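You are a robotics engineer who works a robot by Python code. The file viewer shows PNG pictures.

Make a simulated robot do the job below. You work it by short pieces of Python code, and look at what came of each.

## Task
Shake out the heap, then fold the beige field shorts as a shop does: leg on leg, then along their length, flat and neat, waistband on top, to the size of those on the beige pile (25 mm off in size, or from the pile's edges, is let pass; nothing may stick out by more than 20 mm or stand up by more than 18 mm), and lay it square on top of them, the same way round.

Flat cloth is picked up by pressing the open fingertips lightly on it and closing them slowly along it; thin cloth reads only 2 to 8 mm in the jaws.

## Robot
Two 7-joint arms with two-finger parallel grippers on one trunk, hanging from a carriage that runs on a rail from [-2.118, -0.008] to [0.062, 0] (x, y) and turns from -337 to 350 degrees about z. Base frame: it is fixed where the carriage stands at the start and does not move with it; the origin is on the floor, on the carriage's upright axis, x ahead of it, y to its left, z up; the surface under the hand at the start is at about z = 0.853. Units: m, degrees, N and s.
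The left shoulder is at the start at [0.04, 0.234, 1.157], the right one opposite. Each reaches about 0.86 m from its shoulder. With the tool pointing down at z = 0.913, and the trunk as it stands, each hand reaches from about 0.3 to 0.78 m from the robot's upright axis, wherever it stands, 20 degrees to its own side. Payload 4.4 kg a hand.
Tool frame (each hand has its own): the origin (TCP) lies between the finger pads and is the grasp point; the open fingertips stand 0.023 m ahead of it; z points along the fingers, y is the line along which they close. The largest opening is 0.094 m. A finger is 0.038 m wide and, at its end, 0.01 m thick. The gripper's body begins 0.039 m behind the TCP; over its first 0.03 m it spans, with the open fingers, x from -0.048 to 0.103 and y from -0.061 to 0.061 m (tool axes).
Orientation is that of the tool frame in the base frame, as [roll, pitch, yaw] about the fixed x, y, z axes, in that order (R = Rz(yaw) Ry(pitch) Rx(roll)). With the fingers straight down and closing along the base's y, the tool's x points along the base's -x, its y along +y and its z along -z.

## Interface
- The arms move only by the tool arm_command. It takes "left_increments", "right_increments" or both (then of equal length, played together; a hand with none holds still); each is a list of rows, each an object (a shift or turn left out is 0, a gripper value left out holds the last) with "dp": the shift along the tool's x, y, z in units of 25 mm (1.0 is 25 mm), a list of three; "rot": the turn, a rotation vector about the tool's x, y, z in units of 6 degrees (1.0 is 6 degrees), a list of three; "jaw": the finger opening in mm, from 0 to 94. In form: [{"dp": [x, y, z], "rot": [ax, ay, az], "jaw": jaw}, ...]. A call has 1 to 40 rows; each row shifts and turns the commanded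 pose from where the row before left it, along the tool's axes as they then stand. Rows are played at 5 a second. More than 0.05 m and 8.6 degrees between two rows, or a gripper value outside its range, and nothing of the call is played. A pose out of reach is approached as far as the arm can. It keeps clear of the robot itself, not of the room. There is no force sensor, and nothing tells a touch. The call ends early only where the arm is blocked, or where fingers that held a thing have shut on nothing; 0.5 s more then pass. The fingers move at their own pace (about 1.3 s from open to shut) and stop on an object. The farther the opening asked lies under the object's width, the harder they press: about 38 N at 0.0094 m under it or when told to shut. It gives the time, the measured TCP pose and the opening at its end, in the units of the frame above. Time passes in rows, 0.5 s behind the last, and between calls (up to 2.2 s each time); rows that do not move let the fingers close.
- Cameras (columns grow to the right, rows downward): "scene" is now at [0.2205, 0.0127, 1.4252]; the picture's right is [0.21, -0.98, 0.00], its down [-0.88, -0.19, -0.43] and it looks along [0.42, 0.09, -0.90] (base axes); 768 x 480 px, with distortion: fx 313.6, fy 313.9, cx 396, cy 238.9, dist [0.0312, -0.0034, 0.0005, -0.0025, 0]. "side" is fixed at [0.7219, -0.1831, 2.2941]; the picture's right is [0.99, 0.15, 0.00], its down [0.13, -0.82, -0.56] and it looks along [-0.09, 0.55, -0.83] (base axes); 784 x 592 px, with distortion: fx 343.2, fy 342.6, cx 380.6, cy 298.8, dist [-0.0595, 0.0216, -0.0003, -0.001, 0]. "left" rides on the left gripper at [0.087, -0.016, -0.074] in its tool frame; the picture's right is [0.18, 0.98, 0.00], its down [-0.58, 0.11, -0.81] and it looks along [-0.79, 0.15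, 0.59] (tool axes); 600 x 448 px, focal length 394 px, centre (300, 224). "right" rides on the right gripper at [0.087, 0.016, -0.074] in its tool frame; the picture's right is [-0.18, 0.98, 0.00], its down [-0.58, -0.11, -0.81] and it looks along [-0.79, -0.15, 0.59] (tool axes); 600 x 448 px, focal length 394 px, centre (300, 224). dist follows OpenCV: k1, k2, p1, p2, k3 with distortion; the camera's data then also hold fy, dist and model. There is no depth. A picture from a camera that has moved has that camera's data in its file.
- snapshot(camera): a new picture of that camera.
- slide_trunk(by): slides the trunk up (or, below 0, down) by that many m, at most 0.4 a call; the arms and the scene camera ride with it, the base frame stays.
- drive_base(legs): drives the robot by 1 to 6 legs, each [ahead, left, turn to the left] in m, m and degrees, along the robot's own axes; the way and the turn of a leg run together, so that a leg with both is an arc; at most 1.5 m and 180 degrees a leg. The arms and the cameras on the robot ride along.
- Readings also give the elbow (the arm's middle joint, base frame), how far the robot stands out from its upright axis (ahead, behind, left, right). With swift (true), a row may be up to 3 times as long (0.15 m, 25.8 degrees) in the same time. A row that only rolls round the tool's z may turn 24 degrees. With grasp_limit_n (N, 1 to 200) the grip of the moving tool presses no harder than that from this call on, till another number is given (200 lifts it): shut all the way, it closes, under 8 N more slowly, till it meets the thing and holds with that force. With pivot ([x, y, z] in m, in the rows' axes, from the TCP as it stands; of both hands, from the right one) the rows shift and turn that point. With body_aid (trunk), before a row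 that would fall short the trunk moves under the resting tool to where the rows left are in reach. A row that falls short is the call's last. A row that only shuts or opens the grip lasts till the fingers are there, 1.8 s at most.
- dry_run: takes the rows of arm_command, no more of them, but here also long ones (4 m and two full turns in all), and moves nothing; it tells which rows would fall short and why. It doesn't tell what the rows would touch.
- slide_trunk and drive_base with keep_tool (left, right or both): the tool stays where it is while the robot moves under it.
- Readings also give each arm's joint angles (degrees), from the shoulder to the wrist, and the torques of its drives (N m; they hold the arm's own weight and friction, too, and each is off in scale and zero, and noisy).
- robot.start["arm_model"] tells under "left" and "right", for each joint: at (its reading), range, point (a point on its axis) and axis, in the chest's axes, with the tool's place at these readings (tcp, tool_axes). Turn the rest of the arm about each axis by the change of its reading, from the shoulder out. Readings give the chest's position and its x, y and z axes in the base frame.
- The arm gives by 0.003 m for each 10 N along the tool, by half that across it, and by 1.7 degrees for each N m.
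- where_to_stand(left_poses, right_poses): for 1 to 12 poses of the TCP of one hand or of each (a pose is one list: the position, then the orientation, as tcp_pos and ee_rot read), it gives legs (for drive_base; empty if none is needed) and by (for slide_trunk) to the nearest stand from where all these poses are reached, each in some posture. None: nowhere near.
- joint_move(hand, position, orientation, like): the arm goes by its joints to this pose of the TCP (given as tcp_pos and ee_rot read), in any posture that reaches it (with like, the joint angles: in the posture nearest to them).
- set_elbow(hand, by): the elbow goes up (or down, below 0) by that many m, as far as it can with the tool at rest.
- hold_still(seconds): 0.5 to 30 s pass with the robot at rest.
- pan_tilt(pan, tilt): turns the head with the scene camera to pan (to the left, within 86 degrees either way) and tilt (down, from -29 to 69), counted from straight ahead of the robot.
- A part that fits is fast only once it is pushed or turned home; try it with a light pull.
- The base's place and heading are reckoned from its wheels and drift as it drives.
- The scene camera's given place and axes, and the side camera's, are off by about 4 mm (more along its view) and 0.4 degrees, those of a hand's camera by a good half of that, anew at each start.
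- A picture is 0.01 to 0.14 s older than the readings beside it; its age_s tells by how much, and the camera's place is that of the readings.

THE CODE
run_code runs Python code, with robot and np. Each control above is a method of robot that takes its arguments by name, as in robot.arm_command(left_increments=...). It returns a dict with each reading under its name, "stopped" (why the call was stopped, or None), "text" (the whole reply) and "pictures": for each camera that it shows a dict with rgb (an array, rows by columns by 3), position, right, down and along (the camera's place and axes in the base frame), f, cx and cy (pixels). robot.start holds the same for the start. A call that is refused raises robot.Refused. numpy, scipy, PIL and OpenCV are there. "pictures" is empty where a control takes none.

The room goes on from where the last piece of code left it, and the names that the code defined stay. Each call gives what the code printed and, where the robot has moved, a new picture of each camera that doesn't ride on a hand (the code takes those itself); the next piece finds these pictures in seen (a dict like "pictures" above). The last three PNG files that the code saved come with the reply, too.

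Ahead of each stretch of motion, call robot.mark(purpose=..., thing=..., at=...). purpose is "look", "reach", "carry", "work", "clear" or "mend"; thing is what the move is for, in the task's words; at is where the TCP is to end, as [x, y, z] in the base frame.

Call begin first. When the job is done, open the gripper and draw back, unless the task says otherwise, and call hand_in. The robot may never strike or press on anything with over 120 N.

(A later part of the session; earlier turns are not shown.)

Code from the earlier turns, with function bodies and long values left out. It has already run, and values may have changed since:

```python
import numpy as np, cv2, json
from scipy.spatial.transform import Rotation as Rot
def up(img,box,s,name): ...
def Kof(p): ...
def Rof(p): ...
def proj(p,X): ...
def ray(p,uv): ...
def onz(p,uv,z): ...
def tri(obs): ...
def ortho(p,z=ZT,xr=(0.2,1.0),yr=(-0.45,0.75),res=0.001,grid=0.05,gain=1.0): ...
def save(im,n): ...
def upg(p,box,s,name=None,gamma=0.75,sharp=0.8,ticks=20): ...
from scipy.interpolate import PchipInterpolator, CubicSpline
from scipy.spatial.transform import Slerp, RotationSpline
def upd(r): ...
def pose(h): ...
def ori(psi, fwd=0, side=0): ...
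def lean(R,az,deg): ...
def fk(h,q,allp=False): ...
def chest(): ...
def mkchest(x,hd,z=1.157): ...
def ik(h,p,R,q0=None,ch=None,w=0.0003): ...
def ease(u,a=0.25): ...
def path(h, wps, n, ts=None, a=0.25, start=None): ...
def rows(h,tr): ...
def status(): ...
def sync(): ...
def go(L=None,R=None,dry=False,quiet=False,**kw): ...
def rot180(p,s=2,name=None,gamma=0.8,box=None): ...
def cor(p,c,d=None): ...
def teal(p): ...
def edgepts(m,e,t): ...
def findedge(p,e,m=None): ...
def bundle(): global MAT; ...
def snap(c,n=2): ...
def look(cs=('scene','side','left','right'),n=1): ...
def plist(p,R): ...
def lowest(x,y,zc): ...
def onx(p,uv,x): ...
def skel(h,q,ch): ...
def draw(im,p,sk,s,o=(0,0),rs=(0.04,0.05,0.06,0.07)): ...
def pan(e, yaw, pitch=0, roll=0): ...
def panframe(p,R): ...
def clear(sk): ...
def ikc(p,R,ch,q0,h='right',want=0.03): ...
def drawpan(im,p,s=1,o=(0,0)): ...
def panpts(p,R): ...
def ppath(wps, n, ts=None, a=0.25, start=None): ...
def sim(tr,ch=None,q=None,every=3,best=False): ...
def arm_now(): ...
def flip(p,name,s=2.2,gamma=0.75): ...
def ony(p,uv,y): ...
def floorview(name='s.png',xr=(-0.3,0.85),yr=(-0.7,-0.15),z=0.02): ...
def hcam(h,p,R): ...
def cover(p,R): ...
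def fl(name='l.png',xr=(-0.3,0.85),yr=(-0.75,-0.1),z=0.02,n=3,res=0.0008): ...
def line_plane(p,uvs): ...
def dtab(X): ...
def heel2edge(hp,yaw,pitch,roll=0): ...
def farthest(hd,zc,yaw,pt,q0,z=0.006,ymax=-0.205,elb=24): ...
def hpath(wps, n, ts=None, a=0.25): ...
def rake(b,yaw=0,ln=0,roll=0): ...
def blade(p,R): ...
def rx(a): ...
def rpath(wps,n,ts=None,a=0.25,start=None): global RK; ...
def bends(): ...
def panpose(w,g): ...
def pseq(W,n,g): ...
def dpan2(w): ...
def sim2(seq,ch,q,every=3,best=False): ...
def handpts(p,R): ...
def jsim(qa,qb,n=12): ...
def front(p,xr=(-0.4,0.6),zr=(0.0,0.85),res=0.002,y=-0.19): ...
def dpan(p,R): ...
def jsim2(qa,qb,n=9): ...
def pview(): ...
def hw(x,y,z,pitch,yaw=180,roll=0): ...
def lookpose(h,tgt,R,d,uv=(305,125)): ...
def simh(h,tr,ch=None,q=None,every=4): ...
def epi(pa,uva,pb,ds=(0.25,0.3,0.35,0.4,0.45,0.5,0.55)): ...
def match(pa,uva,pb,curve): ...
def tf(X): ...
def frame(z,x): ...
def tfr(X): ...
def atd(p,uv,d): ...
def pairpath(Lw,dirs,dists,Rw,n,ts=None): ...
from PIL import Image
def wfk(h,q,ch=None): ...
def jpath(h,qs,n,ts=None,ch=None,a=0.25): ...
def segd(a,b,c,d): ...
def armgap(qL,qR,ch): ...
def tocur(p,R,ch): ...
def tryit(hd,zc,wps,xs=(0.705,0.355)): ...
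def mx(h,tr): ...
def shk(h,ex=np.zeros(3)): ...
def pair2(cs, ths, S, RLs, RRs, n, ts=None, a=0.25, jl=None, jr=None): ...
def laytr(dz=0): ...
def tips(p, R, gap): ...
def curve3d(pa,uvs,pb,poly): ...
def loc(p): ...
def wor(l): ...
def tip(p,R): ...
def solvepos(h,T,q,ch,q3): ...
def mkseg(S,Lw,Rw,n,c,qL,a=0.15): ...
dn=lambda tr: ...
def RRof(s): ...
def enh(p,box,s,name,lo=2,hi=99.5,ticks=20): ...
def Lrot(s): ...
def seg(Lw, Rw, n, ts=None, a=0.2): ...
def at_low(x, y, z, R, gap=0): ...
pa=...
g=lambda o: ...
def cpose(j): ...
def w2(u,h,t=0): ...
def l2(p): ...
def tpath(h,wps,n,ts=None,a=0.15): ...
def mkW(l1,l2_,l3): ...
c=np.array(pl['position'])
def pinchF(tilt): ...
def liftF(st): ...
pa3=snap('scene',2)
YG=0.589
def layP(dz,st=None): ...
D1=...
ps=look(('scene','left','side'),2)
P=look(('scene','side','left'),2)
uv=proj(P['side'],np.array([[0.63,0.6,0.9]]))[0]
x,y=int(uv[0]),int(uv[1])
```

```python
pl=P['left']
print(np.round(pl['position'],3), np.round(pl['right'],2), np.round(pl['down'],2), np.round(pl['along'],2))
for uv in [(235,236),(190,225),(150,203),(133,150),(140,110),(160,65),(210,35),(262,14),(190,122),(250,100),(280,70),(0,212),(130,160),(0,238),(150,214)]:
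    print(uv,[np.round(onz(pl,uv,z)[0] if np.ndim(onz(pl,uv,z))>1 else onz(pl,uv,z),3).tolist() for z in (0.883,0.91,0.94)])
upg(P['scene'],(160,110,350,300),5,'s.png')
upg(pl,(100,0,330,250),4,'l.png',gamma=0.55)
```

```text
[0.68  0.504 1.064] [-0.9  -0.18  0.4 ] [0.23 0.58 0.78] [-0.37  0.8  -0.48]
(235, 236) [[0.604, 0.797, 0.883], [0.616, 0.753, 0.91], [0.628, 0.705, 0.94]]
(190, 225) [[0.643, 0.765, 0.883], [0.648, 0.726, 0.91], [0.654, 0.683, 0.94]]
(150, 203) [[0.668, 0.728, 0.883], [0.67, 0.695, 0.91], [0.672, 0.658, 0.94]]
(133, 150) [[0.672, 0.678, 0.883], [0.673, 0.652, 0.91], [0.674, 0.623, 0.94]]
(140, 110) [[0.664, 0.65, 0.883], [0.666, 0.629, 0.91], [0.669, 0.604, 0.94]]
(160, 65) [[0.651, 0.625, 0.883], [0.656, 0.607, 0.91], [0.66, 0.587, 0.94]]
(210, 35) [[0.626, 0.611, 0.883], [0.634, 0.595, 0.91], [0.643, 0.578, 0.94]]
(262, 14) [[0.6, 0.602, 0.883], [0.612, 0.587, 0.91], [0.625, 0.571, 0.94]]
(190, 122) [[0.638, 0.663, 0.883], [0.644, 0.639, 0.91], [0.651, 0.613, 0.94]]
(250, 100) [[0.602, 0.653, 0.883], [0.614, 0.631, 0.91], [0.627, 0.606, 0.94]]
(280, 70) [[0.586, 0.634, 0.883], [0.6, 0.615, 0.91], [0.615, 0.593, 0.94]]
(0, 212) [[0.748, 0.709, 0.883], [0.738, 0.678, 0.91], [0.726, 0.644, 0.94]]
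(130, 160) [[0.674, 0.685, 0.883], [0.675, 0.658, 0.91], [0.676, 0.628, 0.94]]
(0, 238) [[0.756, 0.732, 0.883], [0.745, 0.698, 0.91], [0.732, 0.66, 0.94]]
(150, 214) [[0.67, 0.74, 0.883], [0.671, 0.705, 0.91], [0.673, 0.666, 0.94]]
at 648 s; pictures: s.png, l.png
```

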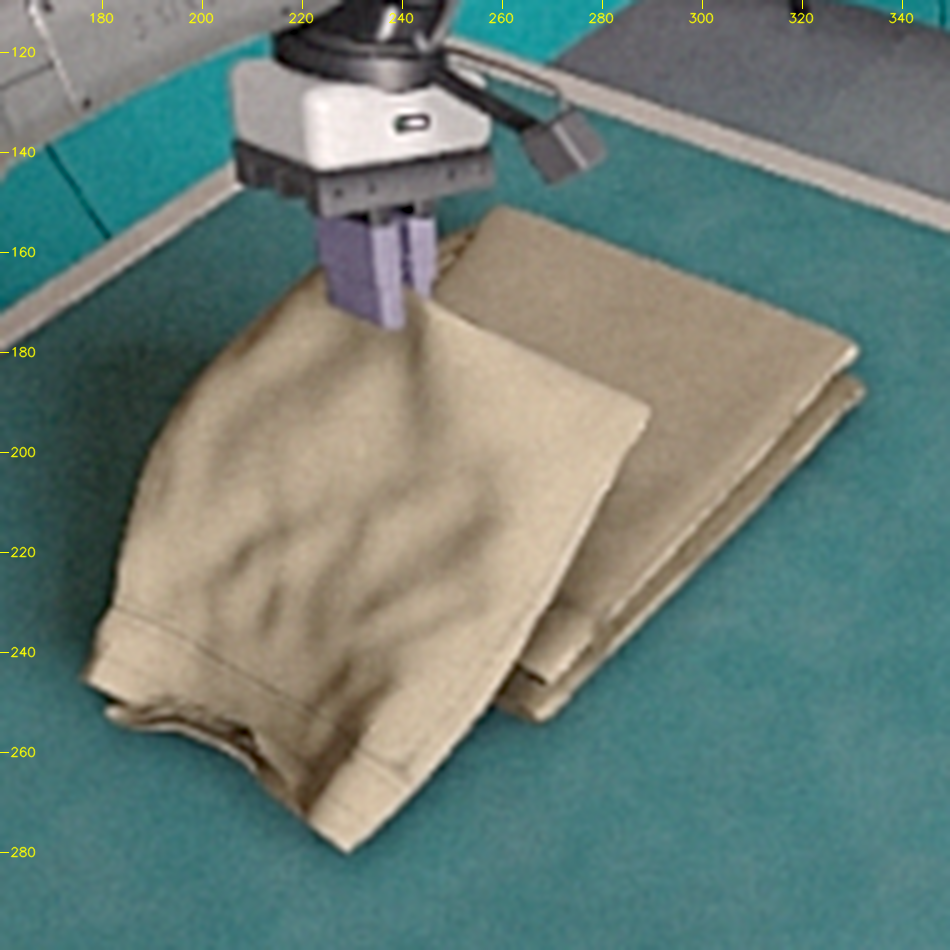

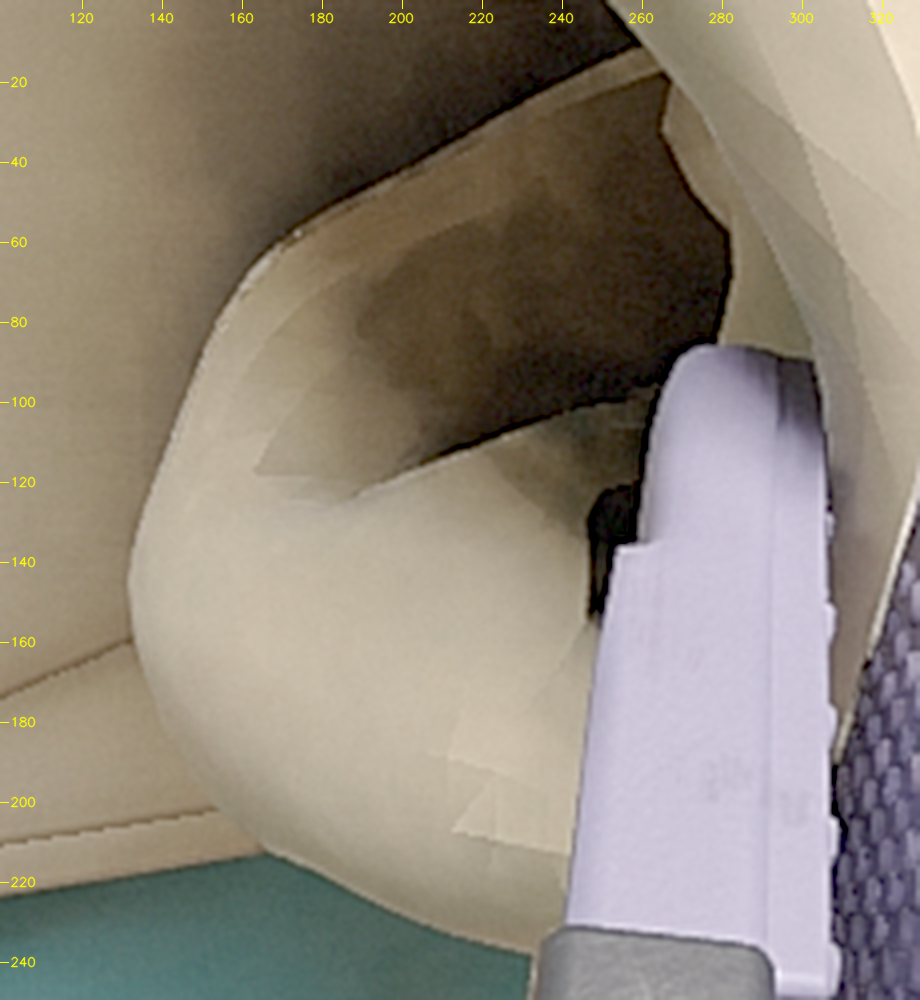

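```python
out=[]
for k,v in list(globals().items()):
    if isinstance(v,dict) and 'rgb' in v: out.append((k,v.get('cam'),np.round(v['position'],3).tolist()))
    elif isinstance(v,dict) and any(isinstance(x,dict) and 'rgb' in x for x in v.values()): out.append((k,{c:np.round(x['position'],2).tolist() for c,x in v.items() if isinstance(x,dict) and 'rgb' in x}))
for o in out[-30:]: print(o)
print(len(out))
import os,glob
print(os.getcwd(), sorted(glob.glob('*.png'),key=os.path.getmtime)[-20:])
```

```text
('pr1', 'right', [0.298, -0.511, 0.311])
('HEAP', {'scene': [0.28, -0.01, 1.57], 'side': [0.72, -0.18, 2.29]})
('HOME1', {'scene': [0.02, 0.21, 1.57], 'side': [0.72, -0.18, 2.29]})
('H1', {'scene': [0.27, 0.05, 1.57], 'side': [0.72, -0.18, 2.29], 'right': [0.49, -0.21, 1.34], 'left': [0.42, 0.59, 1.47]})
('H2', {'scene': [0.27, 0.05, 1.47], 'side': [0.72, -0.18, 2.29], 'right': [0.48, -0.07, 1.21], 'left': [0.59, 0.31, 1.23]})
('K1', {'scene': [0.3, 0.05, 1.51], 'side': [0.72, -0.18, 2.29], 'left': [0.61, 0.53, 1.21]})
('K2', {'scene': [0.3, 0.05, 1.51], 'left': [0.44, 0.17, 1.14]})
('K3', {'scene': [0.3, 0.05, 1.51], 'left': [0.5, 0.15, 1.15]})
('K4', {'scene': [0.3, 0.05, 1.51], 'left': [0.55, 0.14, 1.11]})
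('K5', {'scene': [0.3, 0.05, 1.51], 'left': [0.56, 0.14, 1.11]})
('K', {'scene': [0.3, 0.05, 1.51], 'left': [0.53, 0.24, 1.49], 'right': [0.44, -0.22, 1.27], 'side': [0.72, -0.18, 2.29]})
('M1', {'scene': [0.3, 0.05, 1.51], 'right': [0.61, -0.02, 1.17], 'left': [0.57, 0.18, 1.45]})
('M2', {'scene': [0.3, 0.05, 1.51], 'right': [0.6, -0.01, 1.29]})
('M3', {'scene': [0.3, 0.05, 1.51], 'right': [0.63, 0.05, 1.32]})
('M4', {'scene': [0.3, 0.05, 1.51], 'right': [0.63, 0.05, 1.31]})
('M5', {'scene': [0.3, 0.05, 1.51], 'right': [0.61, 0.0, 1.28], 'left': [0.57, 0.18, 1.44]})
('M6', {'scene': [0.3, 0.05, 1.51], 'right': [0.57, 0.01, 1.22], 'left': [0.57, 0.18, 1.44]})
('M7', {'scene': [0.3, 0.05, 1.51], 'right': [0.63, 0.01, 1.39], 'left': [0.59, 0.29, 1.36]})
('p3', 'right', [0.887, -0.057, 0.973])
('pa', 'scene', [0.281, 0.028, 1.579])
('pb', 'side', [0.722, -0.181, 2.291])
('pk1', 'right', [0.307, -0.183, 1.07])
('pw1', 'left', [0.501, 0.453, 0.932])
('pa2', 'scene', [0.266, -0.07, 1.575])
('pl1', 'left', [0.499, 0.363, 0.951])
('pl2', 'left', [0.501, 0.137, 0.933])
('pq', 'scene', [0.266, -0.07, 1.575])
('pq2', 'side', [0.722, -0.181, 2.291])
('pl3', 'left', [0.5, 0.141, 0.927])
('pa3', 'scene', [0.266, -0.07, 1.575])
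57
/workdir/runs/start0 ['hands.png', 'o1.png', 'o2.png', 'heap.png', 'heap2.png', 'pile.png', 's0.png', 'r.png', 'c.png', 'a.png', 'b.png', 'a1.png', 'a2.png', 'a3.png', 'd.png', 's.png', 'l.png']
at 648 s; pictures: none, as the robot has not moved
```

```python
a=ortho(pa,0.881,(0.45,0.9),(0.38,0.83),0.0006)
b=ortho(P['side'],0.881,(0.4,0.85),(0.38,0.83),0.0006)
save(np.hstack([a,b]),'a.png')
c=ortho(pa3,0.87,(0.35,0.9),(-0.05,0.83),0.0008)
save(c,'b.png')
```

```text
Traceback (most recent call last):
  File "code231", line 3, in <module>
    save(np.hstack([a,b]),'a.png')
         ~~~~~~~~~^^^^^^^
ValueError: all the input array dimensions except for the concatenation axis must match exactly, but along dimension 0, the array at index 0 has size 751 and the array at index 1 has size 750
at 648 s; pictures: none, as the robot has not moved
```

```python
save(np.hstack([a[:750,:750],b[:750,:750]]),'a.png')
c=ortho(pa3,0.87,(0.35,0.9),(-0.05,0.83),0.0008)
save(c,'b.png')
```

```text
at 648 s; pictures: a.png, b.png
```

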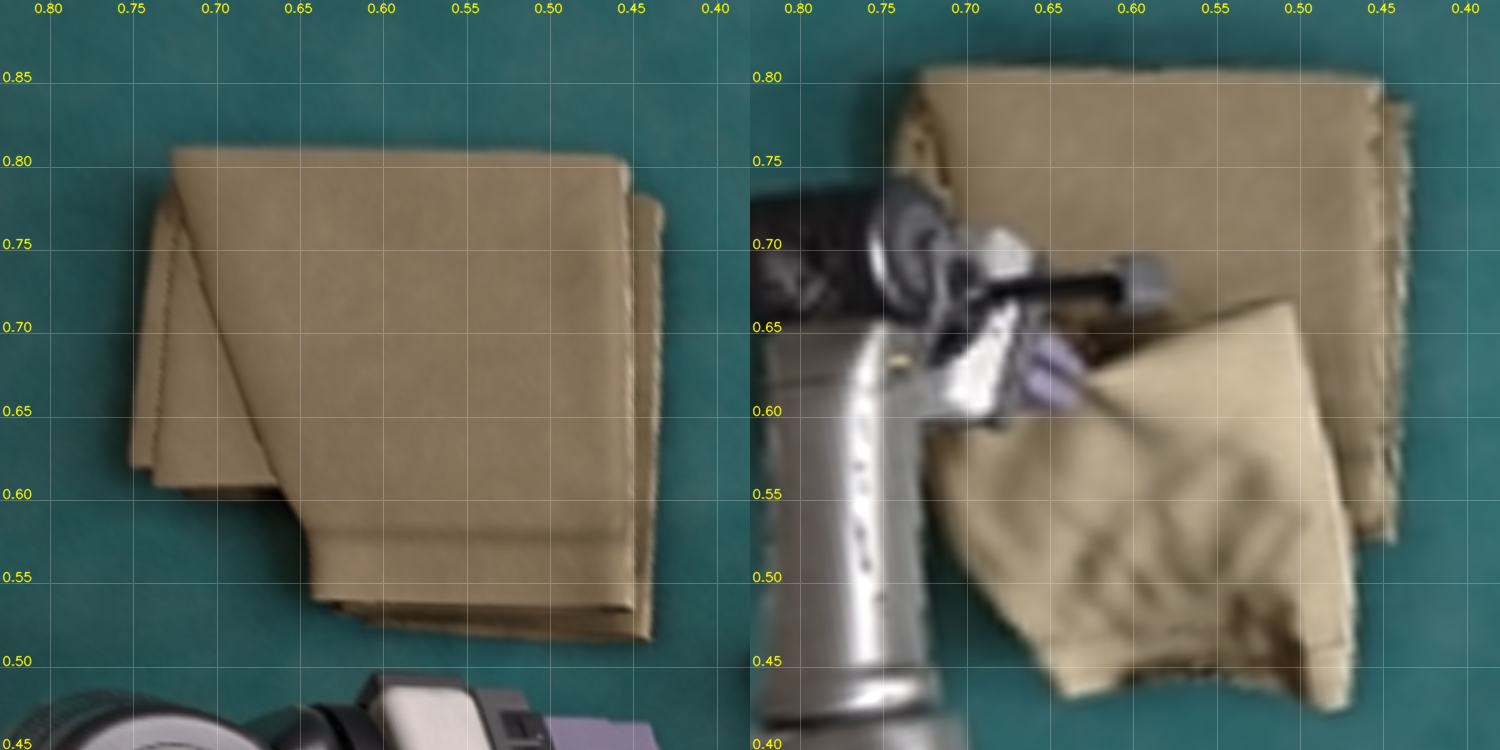

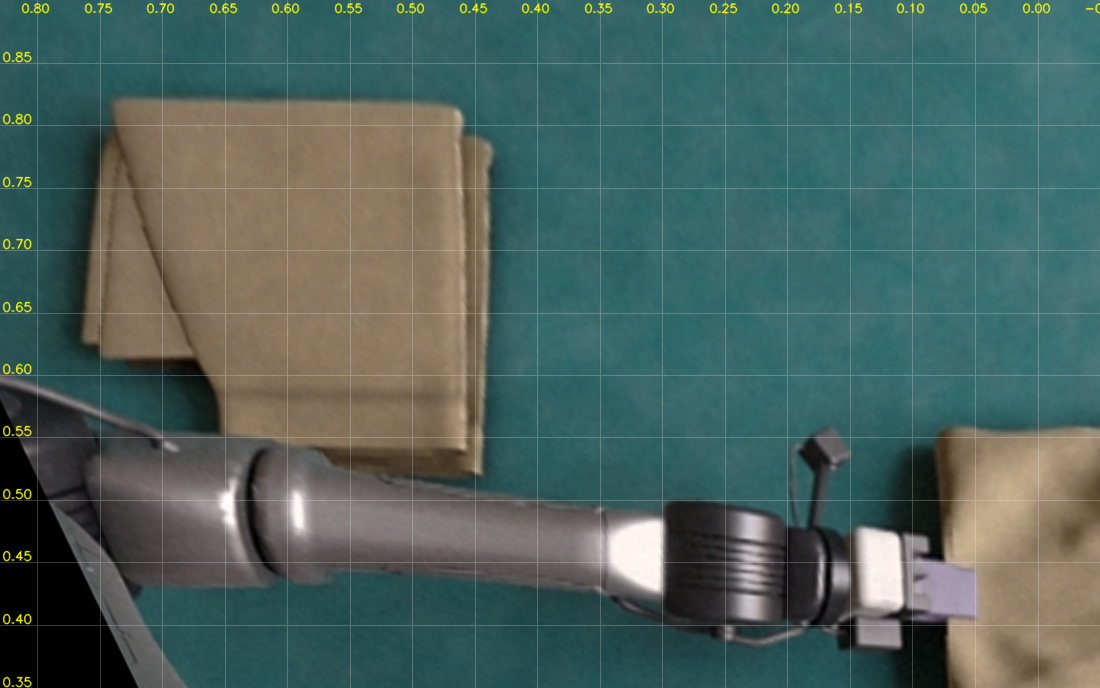

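```python
import time, scipy.sparse as sp
from scipy.spatial import cKDTree
def mkcloth(c=0.03,hs=0.0168,foldk=2.0):
    us=np.arange(-0.138,0.170,hs); vs=np.arange(0,0.262,hs*1.02)
    inw=lambda u,v: u<=np.interp(v,[0,0.215,0.26],[0.137,0.05,0.045])
    inl=lambda u,v: (v<=0.2)&(u<=0.137+v/0.195*0.033)&(u>=-0.139+v/0.195*0.045)
    idx={};U=[]
    for j,v in enumerate(vs):
        for i,u in enumerate(us):
            if inw(u,v) or inl(u,v): idx[i,j]=len(U);U.append((u,v))
    U=np.array(U);T=[]
    for (i,j) in list(idx)+[]:
        q=[(i,j),(i+1,j),(i+1,j+1),(i,j+1)]
        have=[k in idx for k in q]
        if all(have):
            a,b,c_,d=[idx[k] for k in q]
            T+= [(a,b,c_),(a,c_,d)] if (i+j)%2 else [(a,b,d),(b,c_,d)]
        elif sum(have)==3: T.append(tuple(idx[k] for k,hv in zip(q,have) if hv))
    T=np.array(T);n=len(U)
    lay=(inw(U[:,0],U[:,1])*1.0+inl(U[:,0],U[:,1])*1.0)
    rho=1.0*lay
    m=np.zeros(n)
    for t in T: m[t]+=hs*hs*1.02/2/3
    m=np.maximum(m,hs*hs*0.35)*rho
    E={}
    for t in T:
        for k in range(3):
            E.setdefault(tuple(sorted((t[k],t[(k+1)%3]))),[]).append(t[(k+2)%3])
    ed=np.array(list(E));ne=len(ed)
    D=sp.csr_matrix((np.r_[np.ones(ne),-np.ones(ne)],(np.r_[np.arange(ne),np.arange(ne)],np.r_[ed[:,0],ed[:,1]])),shape=(ne,n))
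    l0=np.linalg.norm(D@U,axis=1)
    cot=lambda a,b:np.dot(a,b)/abs(a[0]*b[1]-a[1]*b[0])
    Q=np.zeros((n,n))
    for (i0,i1),o in E.items():
        if len(o)<2: continue
        i2,i3=o;x0,x1,x2,x3=U[[i0,i1,i2,i3]]
        e0=x1-x0;e1=x2-x0;e2=x3-x0;e3=x2-x1;e4=x3-x1
        c01,c02,c03,c04=cot(e0,e1),cot(e0,e2),cot(-e0,e3),cot(-e0,e4)
        K=np.array([c03+c04,c01+c02,-c01-c03,-c02-c04]);A=hs*hs*1.02
        mid=(x0+x1)/2
        B=c**3*9.81*lay[[i0,i1]].mean()
        if mid[1]<0.02 : B*=foldk
        if mid[0]<-0.12 : B*=foldk
        if mid[1]>0.215: B*=2
        ii=[i0,i1,i2,i3];Q[np.ix_(ii,ii)]+=B/A*np.outer(K,K)
    return dict(U=U,T=T,m=m,D=D,Dt=D.T.tocsr(),l0=l0,Q=sp.csr_matrix(Q),n=n)
def hfield(x,y):
    s=lambda d:np.clip(d/0.02+0.5,0,1)
    a=s(x-0.53)*s(0.81-x)*s(y-0.445)*s(np.interp(x,[0.58,0.81],[0.642,0.727])-y)
    b=s(x-0.61)*s(0.81-x)*s(y-0.445)*s(0.745-y)
    return 0.853+np.maximum(a*0.028,b*0.021)
def csim(C,X,traj,T,g=None,V=None,damp=2.5,dt=2e-4,hf=hfield,mu=(0.5,0.9),rec=0):
    # traj(t)->(tip pos,R) or None ; g: lateral place of the grip
    U=C['U'];m=C['m'][:,None];D=C['D'];Dt=C['Dt'];Q=C['Q'];l0=C['l0'];k=1500.
    X=X.copy();V=np.zeros_like(X) if V is None else V.copy()
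    if g is not None:
        gi=np.where((abs(U[:,0]-g)<0.02)&(U[:,1]<0.02))[0]
        loc=np.c_[-(U[gi,0]-g),np.zeros(len(gi)),U[gi,1]-0.017]
    out=[];N=int(T/dt)
    for s in range(N):
        if s%25==0:
            pr=cKDTree(X).query_pairs(0.02,output_type='ndarray')
            pr=pr[np.linalg.norm(U[pr[:,0]]-U[pr[:,1]],axis=1)>0.03]
            hh=hf(X[:,0],X[:,1]);mm=np.where(hh>0.856,mu[1],mu[0]);hh=hh+0.006
            if g is not None:
                p,R=traj((s+25)*dt);vg=(p+R.apply(loc)-X[gi])/(25*dt)
        e=D@X;l=np.sqrt((e*e).sum(1))
        F=-(Dt@((k*(1-l0/l))[:,None]*e))-Q@X
        if len(pr):
            d=X[pr[:,0]]-X[pr[:,1]];dl=np.sqrt((d*d).sum(1))+1e-9;f=(150*np.maximum(0.015-dl,0)/dl)[:,None]*d
            np.add.at(F,pr[:,0],f);np.add.at(F,pr[:,1],-f)
        V+=dt*(F/m-damp*V);V[:,2]-=9.81*dt
        need=np.minimum((hh-X[:,2])/dt,0.15);dv=np.maximum(need-V[:,2],0)
        V[:,2]+=dv;vt=np.sqrt(V[:,0]**2+V[:,1]**2)+1e-12;sc=np.maximum(1-mm*dv/vt,0);V[:,0]*=sc;V[:,1]*=sc
        if g is not None: V[gi]=vg
        X+=dt*V
        if rec and (s+1)%int(rec/dt)==0: out.append(X.copy())
    return X,V,out
def mktraj(keys):
    ts=np.array([k[0] for k in keys]);ps=PchipInterpolator(ts,np.array([k[1] for k in keys]));sl=Slerp(ts,Rot.concatenate([k[2] for k in keys]))
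    return lambda t:(ps(min(t,ts[-1])),sl(min(t,ts[-1])))
def drawc(C,X,view,size=330,scale=800,ctr=(0.62,0.59,0.98)):
    az,el=np.radians(view);d=np.array([np.cos(el)*np.cos(az),np.cos(el)*np.sin(az),-np.sin(el)]);r=np.array([np.sin(az),-np.cos(az),0]);dn=np.cross(d,r)
    im=np.full((size,size,3),(50,110,110),np.uint8);pj=lambda Y:(np.c_[(Y-ctr)@r,(Y-ctr)@dn]*scale+size/2).astype(np.int32)
    pile=np.array([[.537,.451],[.81,.455],[.81,.727],[.61,.745],[.61,.655],[.537,.642]]);cv2.polylines(im,[pj(np.c_[pile,np.full(6,.881)])],True,(255,255,255),1)
    T=C['T'];nn=np.cross(X[T[:,1]]-X[T[:,0]],X[T[:,2]]-X[T[:,0]]);nn/=np.linalg.norm(nn,axis=1)[:,None]
    for i in np.argsort(-(X[T].mean(1)@d)):
        s=nn[i]@d;col=np.array((230,200,140) if s<0 else (220,120,120))*(0.45+0.55*abs(s))
        cv2.fillConvexPoly(im,pj(X[T[i]]),col.tolist())
    return im
def show(C,Xs,name,views=((0,89.9),(0,10),(90,5)),**kw):
    save(np.vstack([np.hstack([drawc(C,X,v,**kw) for X in Xs]) for v in views]),name)
C=mkcloth(0.03);print(C['n'],C['m'].sum())
U=C['U'];X0=np.c_[0.45-U[:,1],0.589+U[:,0],np.full(C['n'],0.86)]
flat=lambda x,y:np.full_like(x,0.853)
t0=time.time()
tr=mktraj([(0,(0.433,0.589,0.86),ori(90,0,90)),(0.5,(0.433,0.589,0.87),ori(90,0,10)),(2.0,(0.42,0.589,1.14),ori(90,0,10)),(2.8,(0.46,0.589,1.14),ori(90,0,20))])
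Xh,Vh,o=csim(C,X0,tr,3.2,g=0.0,hf=flat)
tr=mktraj([(0,(0.46,0.589,1.14),ori(90,0,20)),(0.8,(0.53,0.589,1.08),ori(90,0,24)),(1.6,(0.626,0.589,0.984),ori(90,0,24))])
Xn,Vn,o=csim(C,Xh,tr,2.0,g=0.0)
print(time.time()-t0)
show(C,[X0,Xh,Xn],'a.png',ctr=np.array((0.55,0.59,0.98)))
```

```text
261 0.1078777728
2.7074785232543945
at 648 s; pictures: a.png
```

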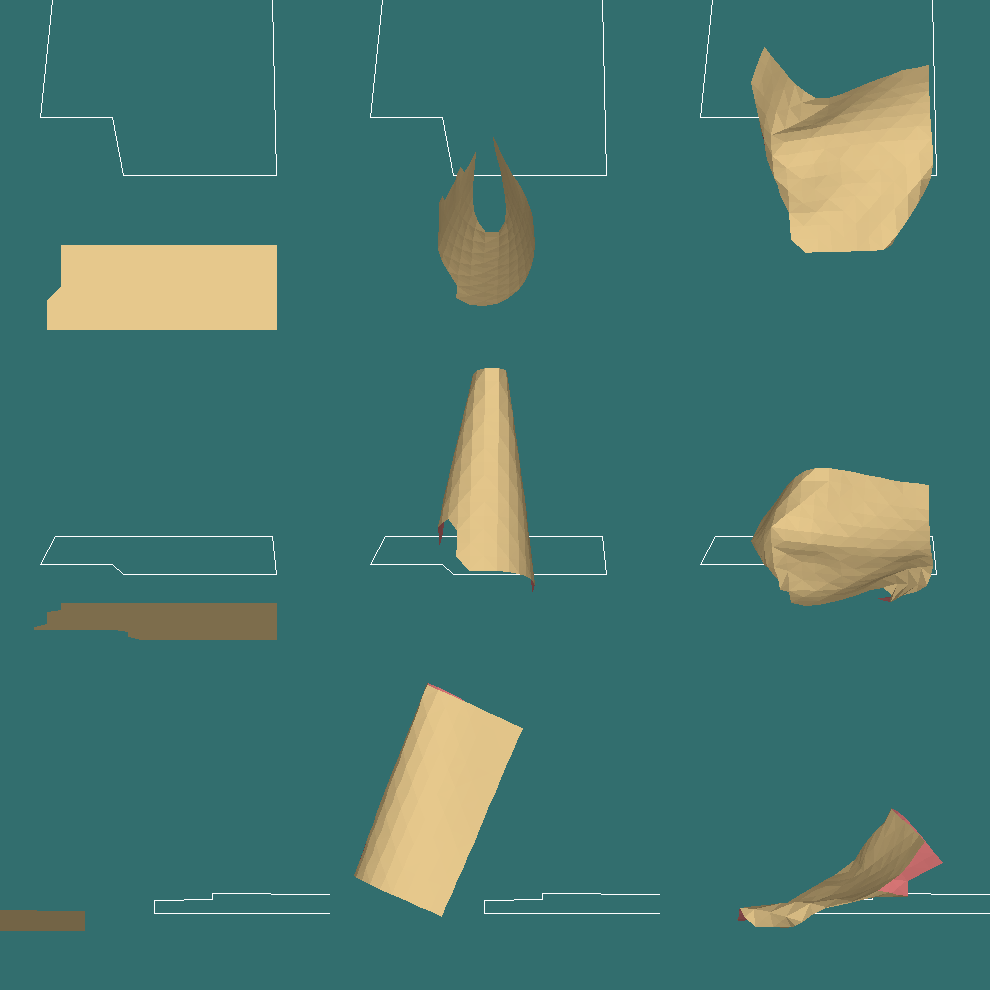

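```python
res={}
for c in (0.04,0.05,0.06):
    C=mkcloth(c)
    tr=mktraj([(0,(0.433,0.589,0.86),ori(90,0,90)),(0.5,(0.433,0.589,0.87),ori(90,0,10)),(2.0,(0.42,0.589,1.14),ori(90,0,10)),(2.8,(0.46,0.589,1.14),ori(90,0,20))])
    Xh,Vh,o=csim(C,X0,tr,3.2,g=0.0,hf=flat,dt=1.5e-4)
    tr=mktraj([(0,(0.46,0.589,1.14),ori(90,0,20)),(0.8,(0.53,0.589,1.08),ori(90,0,24)),(1.6,(0.626,0.589,0.984),ori(90,0,24))])
    Xn,Vn,o=csim(C,Xh,tr,2.0,g=0.0,dt=1.5e-4)
    res[c]=(C,Xh,Xn)
show(C,[x for c in res for x in res[c][1:]],'a.png',ctr=np.array((0.55,0.59,0.98)),size=280,scale=700)
print(tri([(P['scene'],(289.5,191)),(P['side'],(392,348))]))
print(tri([(P['scene'],(228.5,279.5)),(P['side'],(337.5,346.5))]))
print(tri([(P['scene'],(176.5,245)),(P['side'],(346.3,316))]))
```

```text
(array([0.67230386, 0.48376247, 0.93037632]), [array([0.1, 0. ]), array([-0. , -0.1])])
(array([0.42341675, 0.48116528, 0.86625763]), [array([-1.2, -0.1]), array([0.2, 0.5])])
(array([0.43295984, 0.6355796 , 0.89159627]), [array([-0.1, -0. ]), array([0., 0.])])
at 648 s; pictures: a.png
```

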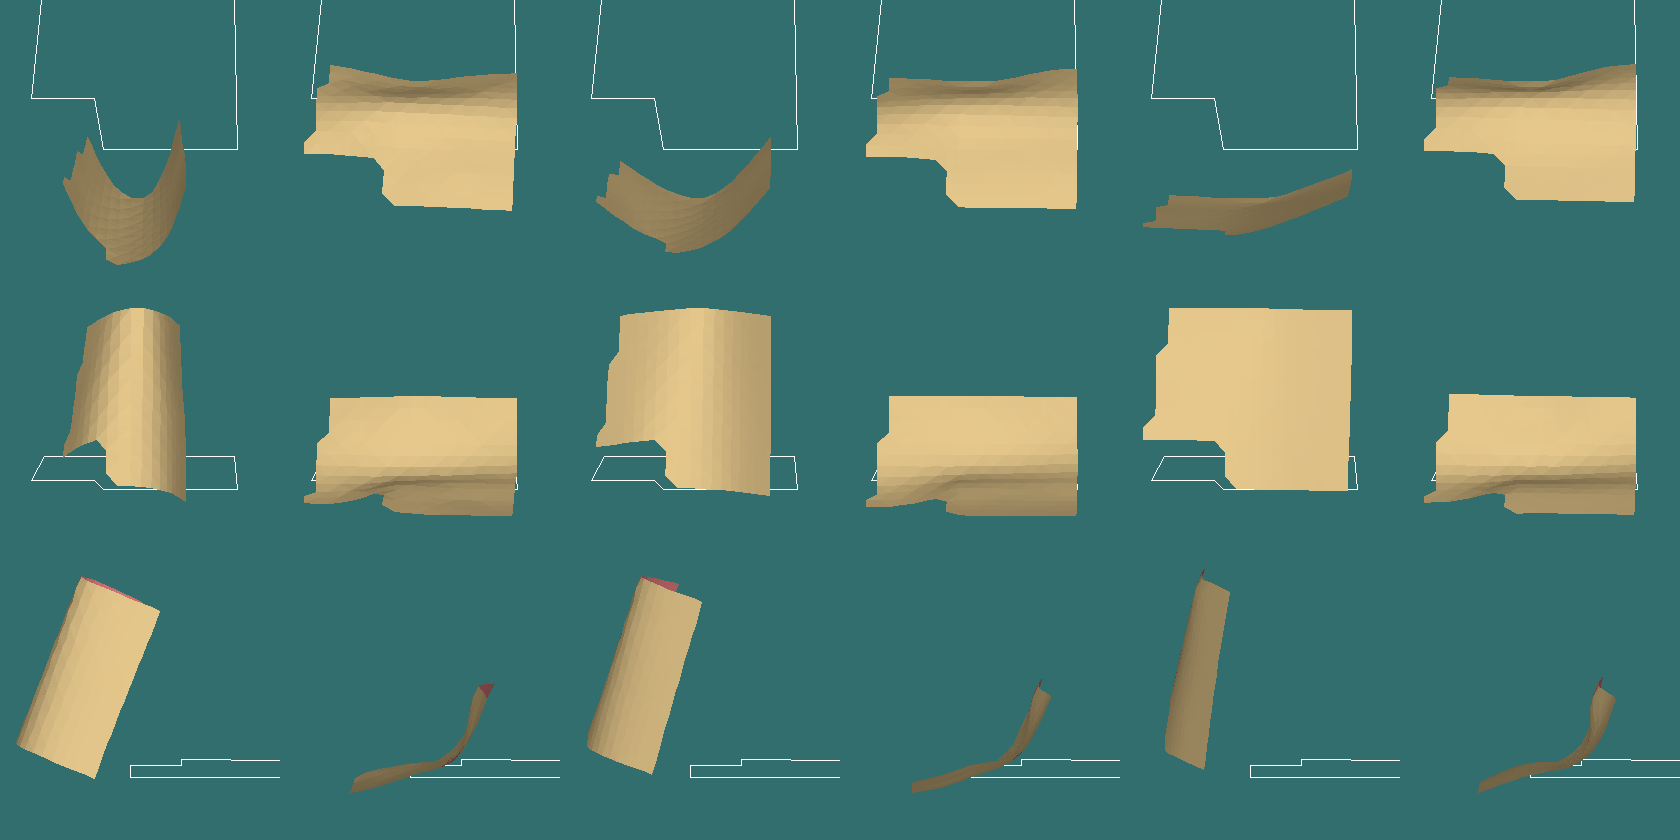

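```python
def mk2(c,left=0.6,shear=1.0):
    C=mkcloth(c);U=C['U'];w=np.sqrt(np.interp(U[:,0],[-0.14,-0.02,0.05,0.17],[1.5,1.2,left,left]))
    # scale hinge stiffness locally (keeps Q's null space by rebuilding from rows)
    us=None
    T=C['T'];n=C['n'];E={}
    for t in T:
        for k in range(3): E.setdefault(tuple(sorted((t[k],t[(k+1)%3]))),[]).append(t[(k+2)%3])
    cot=lambda a,b:np.dot(a,b)/abs(a[0]*b[1]-a[1]*b[0]);Q=np.zeros((n,n));hs=0.0168
    lay=np.clip(C['m']/(hs*hs*1.02),1,2)
    for (i0,i1),o in E.items():
        if len(o)<2: continue
        i2,i3=o;x0,x1,x2,x3=U[[i0,i1,i2,i3]]
        e0=x1-x0;e1=x2-x0;e2=x3-x0;e3=x2-x1;e4=x3-x1
        c01,c02,c03,c04=cot(e0,e1),cot(e0,e2),cot(-e0,e3),cot(-e0,e4)
        K=np.array([c03+c04,c01+c02,-c01-c03,-c02-c04]);mid=(x0+x1)/2
        B=c**3*9.81*lay[[i0,i1]].mean()*w[i0]*w[i1]*(2 if mid[1]<0.02 else 1)*(2 if mid[0]<-0.12 else 1)*(2 if mid[1]>0.215 else 1)
        ii=[i0,i1,i2,i3];Q[np.ix_(ii,ii)]+=B/(hs*hs*1.02)*np.outer(K,K)
    C['Q']=sp.csr_matrix(Q)
    # softer diagonals = some shear
    s=np.where(C['l0']>0.02,shear,1.0);C['Dt']=(sp.diags(s)@C['D']).T.tocsr()
    return C
MOD={}
t0=time.time()
for key in [(0.028,0.6,1.0),(0.032,0.5,1.0),(0.028,0.6,0.02),(0.032,0.5,0.02),(0.036,0.4,0.01),(0.025,0.8,0.05)]:
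    C=mk2(*key)
    tr=mktraj([(0,(0.433,0.589,0.86),ori(90,0,90)),(0.5,(0.433,0.589,0.87),ori(90,0,10)),(2.0,(0.42,0.589,1.14),ori(90,0,5)),(2.8,(0.46,0.589,1.14),ori(90,0,15))])
    Xh,Vh,o=csim(C,X0,tr,3.2,g=0.0,hf=flat)
    tr=mktraj([(0,(0.46,0.589,1.14),ori(90,0,15)),(0.8,(0.53,0.589,1.08),ori(90,0,24)),(1.6,(0.626,0.589,0.984),ori(90,0,24))])
    Xn,Vn,o=csim(C,Xh,tr,2.0,g=0.0)
    MOD[key]=(C,Xh,Xn); print(key,np.round(Xn[0],3))
print(time.time()-t0)
show(C,[MOD[k][1] for k in MOD],'a.png',ctr=np.array((0.5,0.59,0.98)),size=280,scale=700)
show(C,[MOD[k][2] for k in MOD],'b.png',ctr=np.array((0.55,0.59,0.95)),size=280,scale=700,views=((0,89.9),(180,10),(270,5)))
```

```text
(0.028, 0.6, 1.0) [0.678 0.464 0.964]
(0.032, 0.5, 1.0) [0.725 0.613 0.918]
(0.028, 0.6, 0.02) [0.671 0.469 0.948]
(0.032, 0.5, 0.02) [0.667 0.466 0.948]
(0.036, 0.4, 0.01) [0.7   0.516 0.921]
(0.025, 0.8, 0.05) [0.693 0.502 0.919]
16.058499574661255
at 648 s; pictures: a.png, b.png
```

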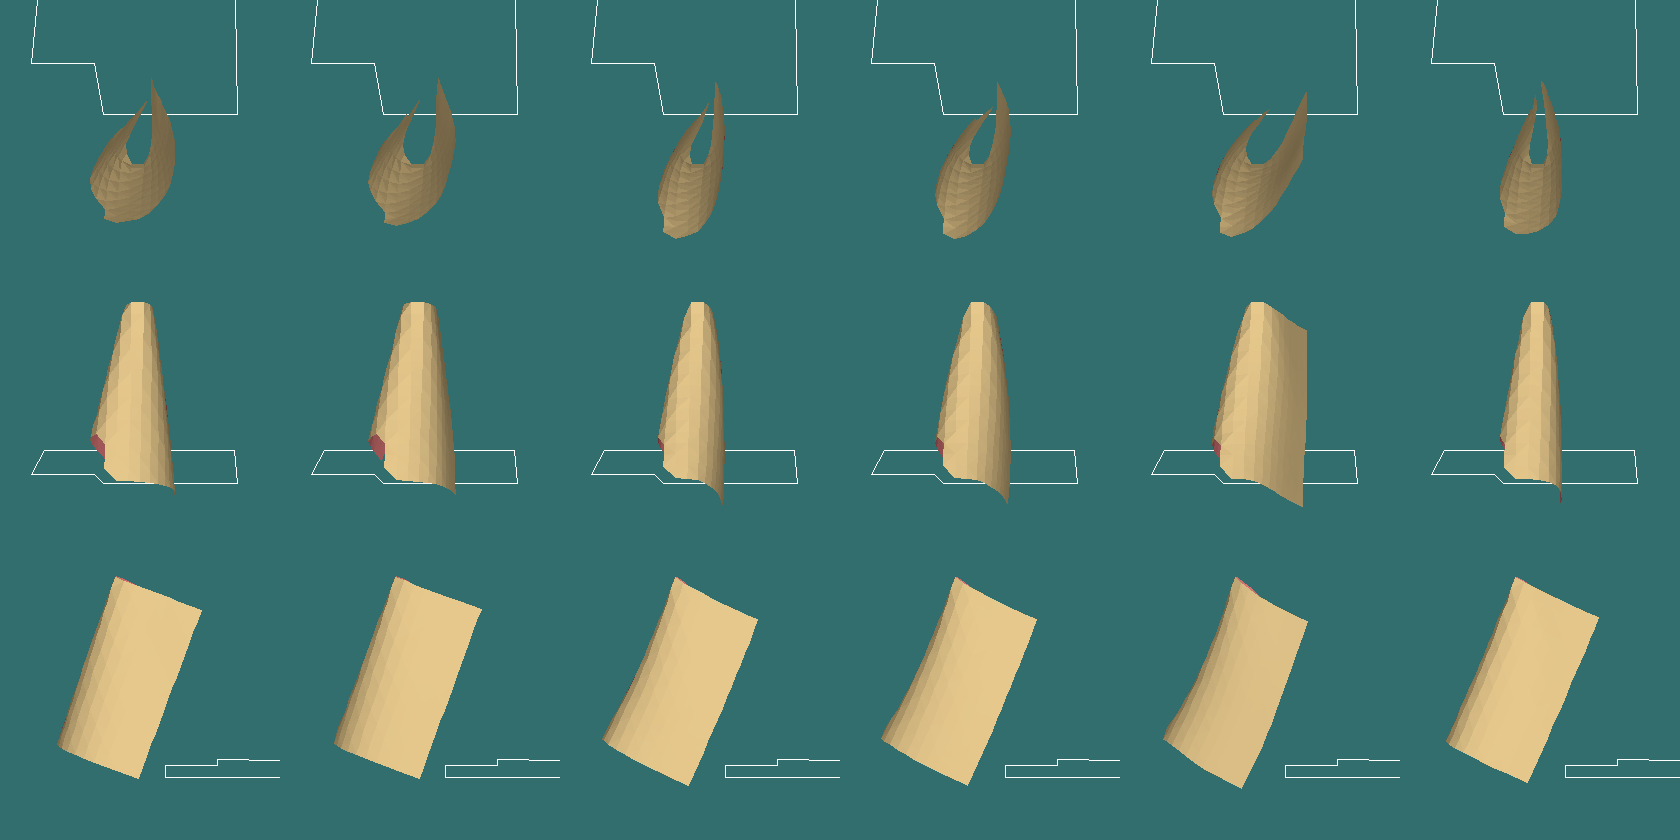

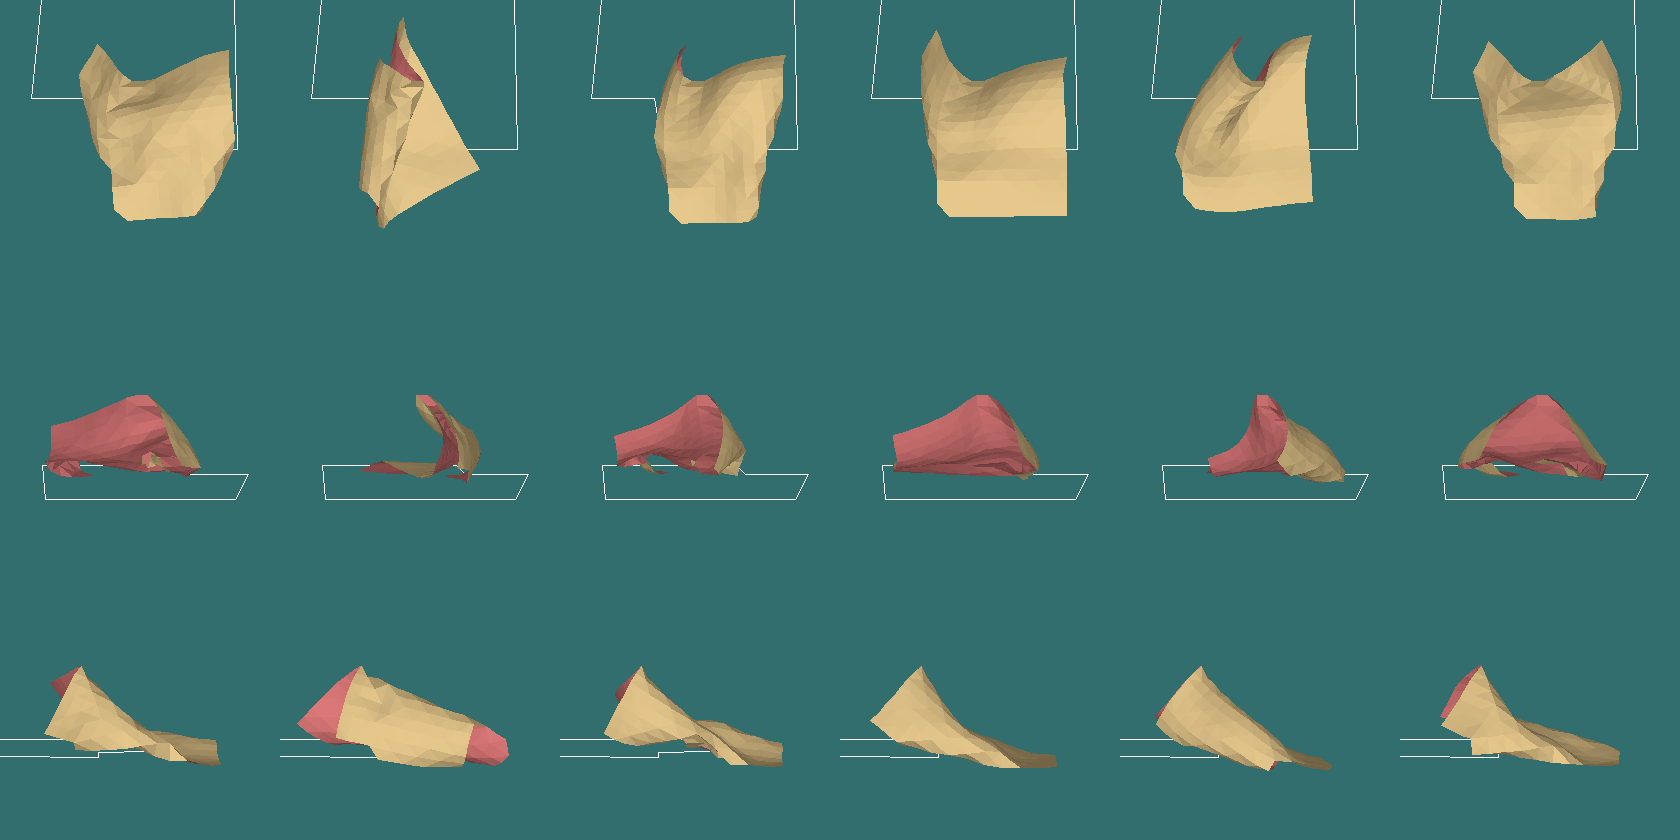

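```python
for key in [(0.034,0.45,0.015),(0.034,0.55,0.005)]:
    C=mk2(*key)
    tr=mktraj([(0,(0.433,0.589,0.86),ori(90,0,90)),(0.5,(0.433,0.589,0.87),ori(90,0,10)),(2.0,(0.42,0.589,1.14),ori(90,0,5)),(2.8,(0.46,0.589,1.14),ori(90,0,15))])
    Xh,Vh,o=csim(C,X0,tr,3.2,g=0.0,hf=flat)
    tr=mktraj([(0,(0.46,0.589,1.14),ori(90,0,15)),(0.8,(0.53,0.589,1.08),ori(90,0,24)),(1.6,(0.626,0.589,0.984),ori(90,0,24))])
    Xn,Vn,o=csim(C,Xh,tr,2.0,g=0.0)
    MOD[key]=(C,Xh,Xn); print(key,np.round(Xn[0],3))
KS=[(0.032,0.5,0.02),(0.036,0.4,0.01),(0.034,0.45,0.015),(0.034,0.55,0.005)]
NOW=(0,(0.626,0.589,0.984),ori(90,0,24))
def runs(keys,ks=KS,rel=True,rec=0,start=None,g=0.0):
    out=[]
    for k in ks:
        C,_,Xn=MOD[k]
        X,V,o=csim(C,Xn if start is None else start[k],mktraj(keys),keys[-1][0]+0.3,g=g,rec=rec)
        if rel: X,V,_=csim(C,X,None,0.8,V=V)
        out.append(o+[X] if rec else X)
    return out
def score(X,C=C):
    U=C['U'];tg=np.c_[0.80-U[:,1],0.589+U[:,0]];d=np.linalg.norm(X[:,:2]-tg,axis=1)
    T=C['T'];nn=np.cross(X[T[:,1]]-X[T[:,0]],X[T[:,2]]-X[T[:,0]])
    return round(d.mean()*1000),round(d.max()*1000),round(float((nn[:,2]<0).mean()),2),round((X[:,2].max()-0.887)*1000)
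keys=[NOW,(1.4,(0.50,0.589,1.16),ori(90,0,-20)),(2.4,(0.50,0.589,1.18),ori(90,0,-75)),(3.2,(0.50,0.589,1.16),ori(90,0,-30)),(4.2,(0.60,0.589,1.04),ori(90,0,-20)),(5.0,(0.72,0.589,0.94),ori(90,0,-10)),(5.8,(0.785,0.589,0.90),ori(90,0,-10))]
t0=time.time();o=runs(keys,ks=KS[:3],rec=0.8);print(time.time()-t0,[score(x[-1]) for x in o])
save(np.vstack([np.hstack([drawc(C,X,v,size=210,scale=520,ctr=np.array((0.6,0.59,0.99))) for X in oo]) for oo in o for v in ((0,89.9),(90,5))]),'a.png')
```

```text
(0.034, 0.45, 0.015) [0.677 0.472 0.943]
(0.034, 0.55, 0.005) [0.674 0.481 0.932]
13.09736156463623 [(27, 86, 0.03, 18), (43, 166, 0.23, 21), (42, 161, 0.23, 22)]
at 648 s; pictures: a.png
```

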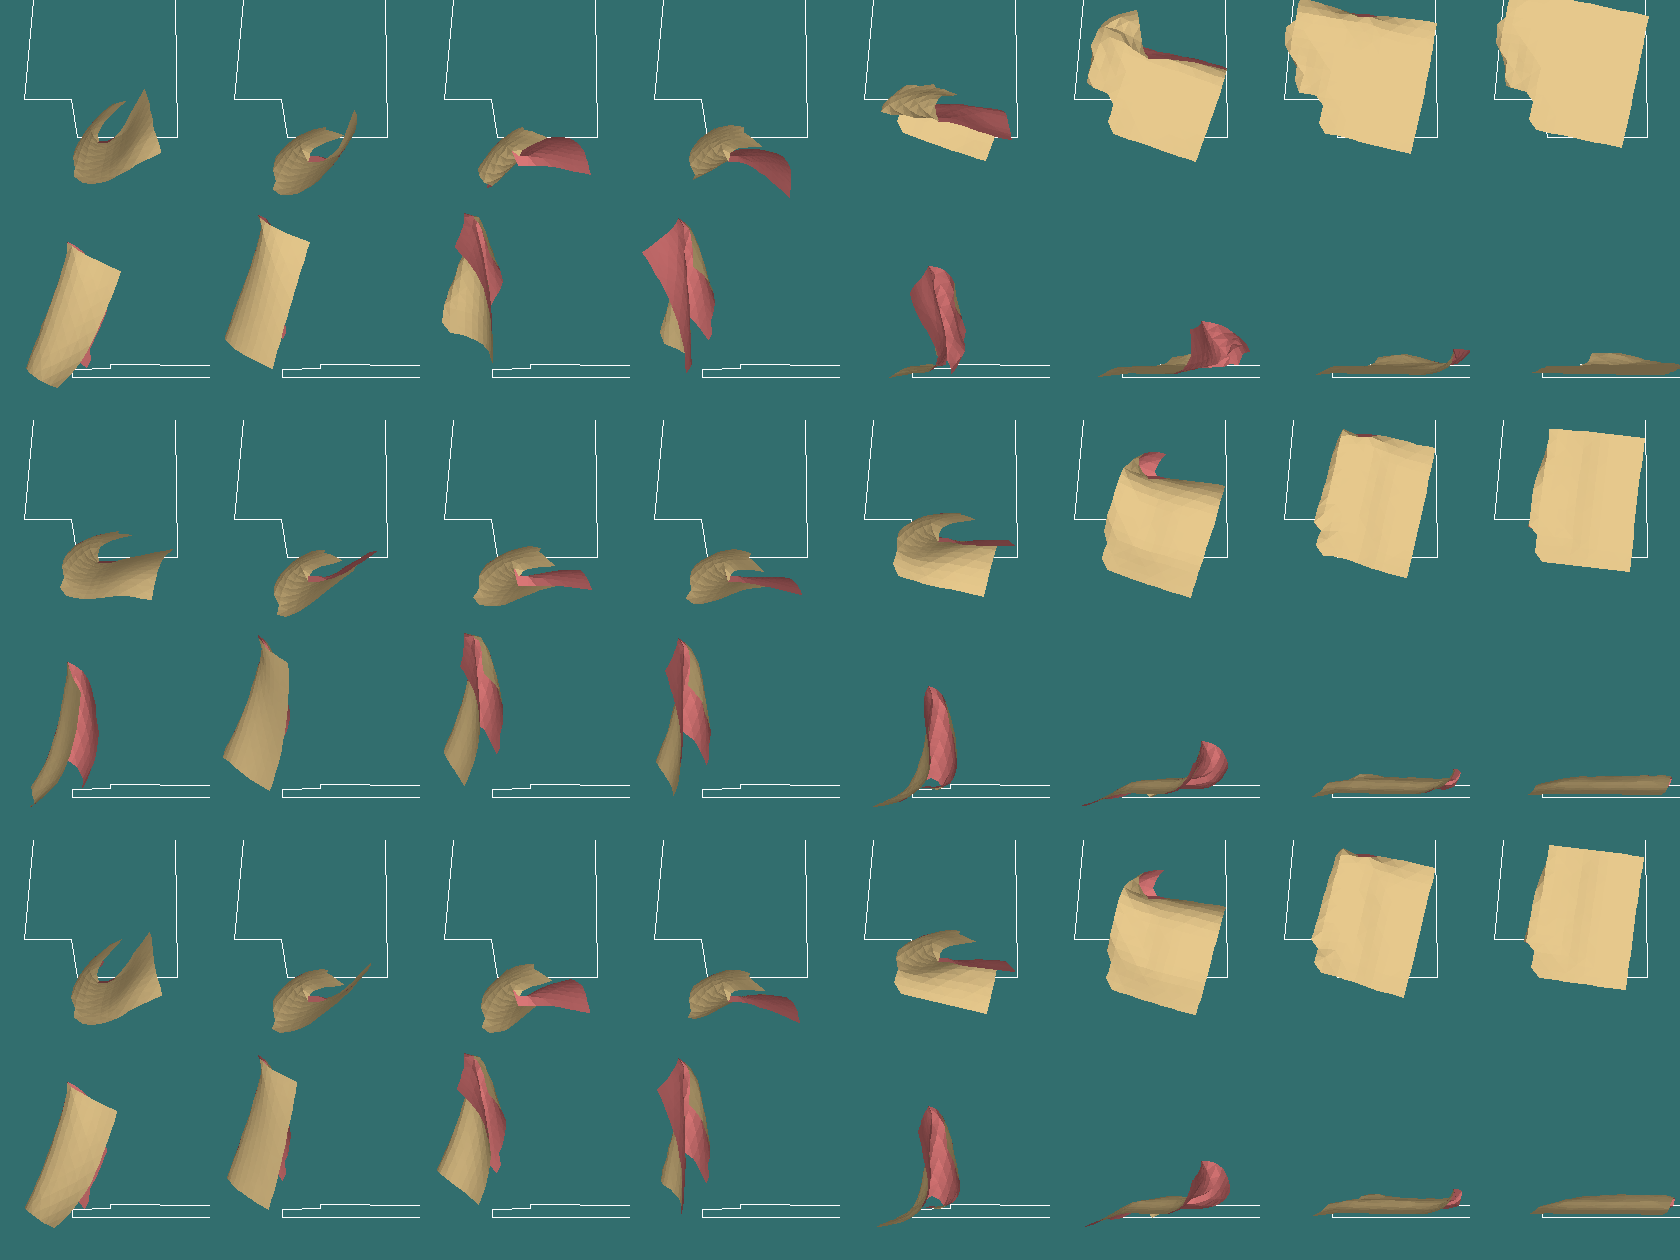

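```python
print(os.cpu_count(), len(os.sched_getaffinity(0)))
END=[(0.72,0.589,0.94),(0.785,0.589,0.90)]
def fin(t,f=0,s=0): return [(t+0.8,END[0],ori(90,f*0.5,s)),(t+1.6,END[1],ori(90,0,-10))]
S={
'roll+40':[NOW,(1.4,(0.50,0.589,1.16),ori(90,40,0)),(2.0,(0.50,0.589,1.15),ori(90,45,0)),(3.0,(0.60,0.589,1.03),ori(90,45,10))]+fin(3.0,45),
'lat':[NOW,(1.2,(0.52,0.62,1.16),ori(90,0,0)),(2.0,(0.50,0.76,1.15),ori(90,0,0)),(2.6,(0.52,0.74,1.06),ori(90,0,10)),(3.6,(0.60,0.589,1.0),ori(90,0,20))]+fin(3.6),
'twist':[NOW,(1.4,(0.50,0.589,1.16),ori(135,0,0)),(2.0,(0.50,0.589,1.15),ori(140,0,0)),(3.0,(0.60,0.589,1.03),ori(130,0,10))]+fin(3.0),
'twist-':[NOW,(1.4,(0.50,0.589,1.16),ori(50,0,0)),(2.0,(0.50,0.589,1.15),ori(40,0,0)),(3.0,(0.60,0.589,1.03),ori(60,0,10))]+fin(3.0),
'now-y':[NOW,(1.2,(0.62,0.44,0.97),ori(90,0,24)),(1.6,(0.63,0.44,0.93),ori(90,0,24)),(2.8,(0.68,0.589,0.93),ori(90,0,20))]+fin(2.8),
}
t0=time.time();O={}
for n,k in S.items():
    O[n]=runs(k,ks=KS[3:],rec=0.7)[0];print(n,score(O[n][-1]))
print(time.time()-t0)
def sheet(O,name,ncol=8,views=((0,89.9),(180,15))):
    rows_=[]
    for n,oo in O.items():
        oo=(oo[-ncol:] if len(oo)>=ncol else [oo[0]]*(ncol-len(oo))+oo)
        for v in views: rows_.append(np.hstack([drawc(C,X,v,size=190,scale=400,ctr=np.array((0.62,0.59,0.99))) for X in oo]))
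    save(np.vstack(rows_),name)
sheet(O,'a.png')
```

```text
2 2
roll+40 (60, 173, 0.26, 22)
lat (64, 214, 0.29, 33)
twist (87, 228, 0.52, 50)
twist- (53, 178, 0.26, 23)
now-y (53, 209, 0.28, 24)
17.07347559928894
at 648 s; pictures: a.png
```

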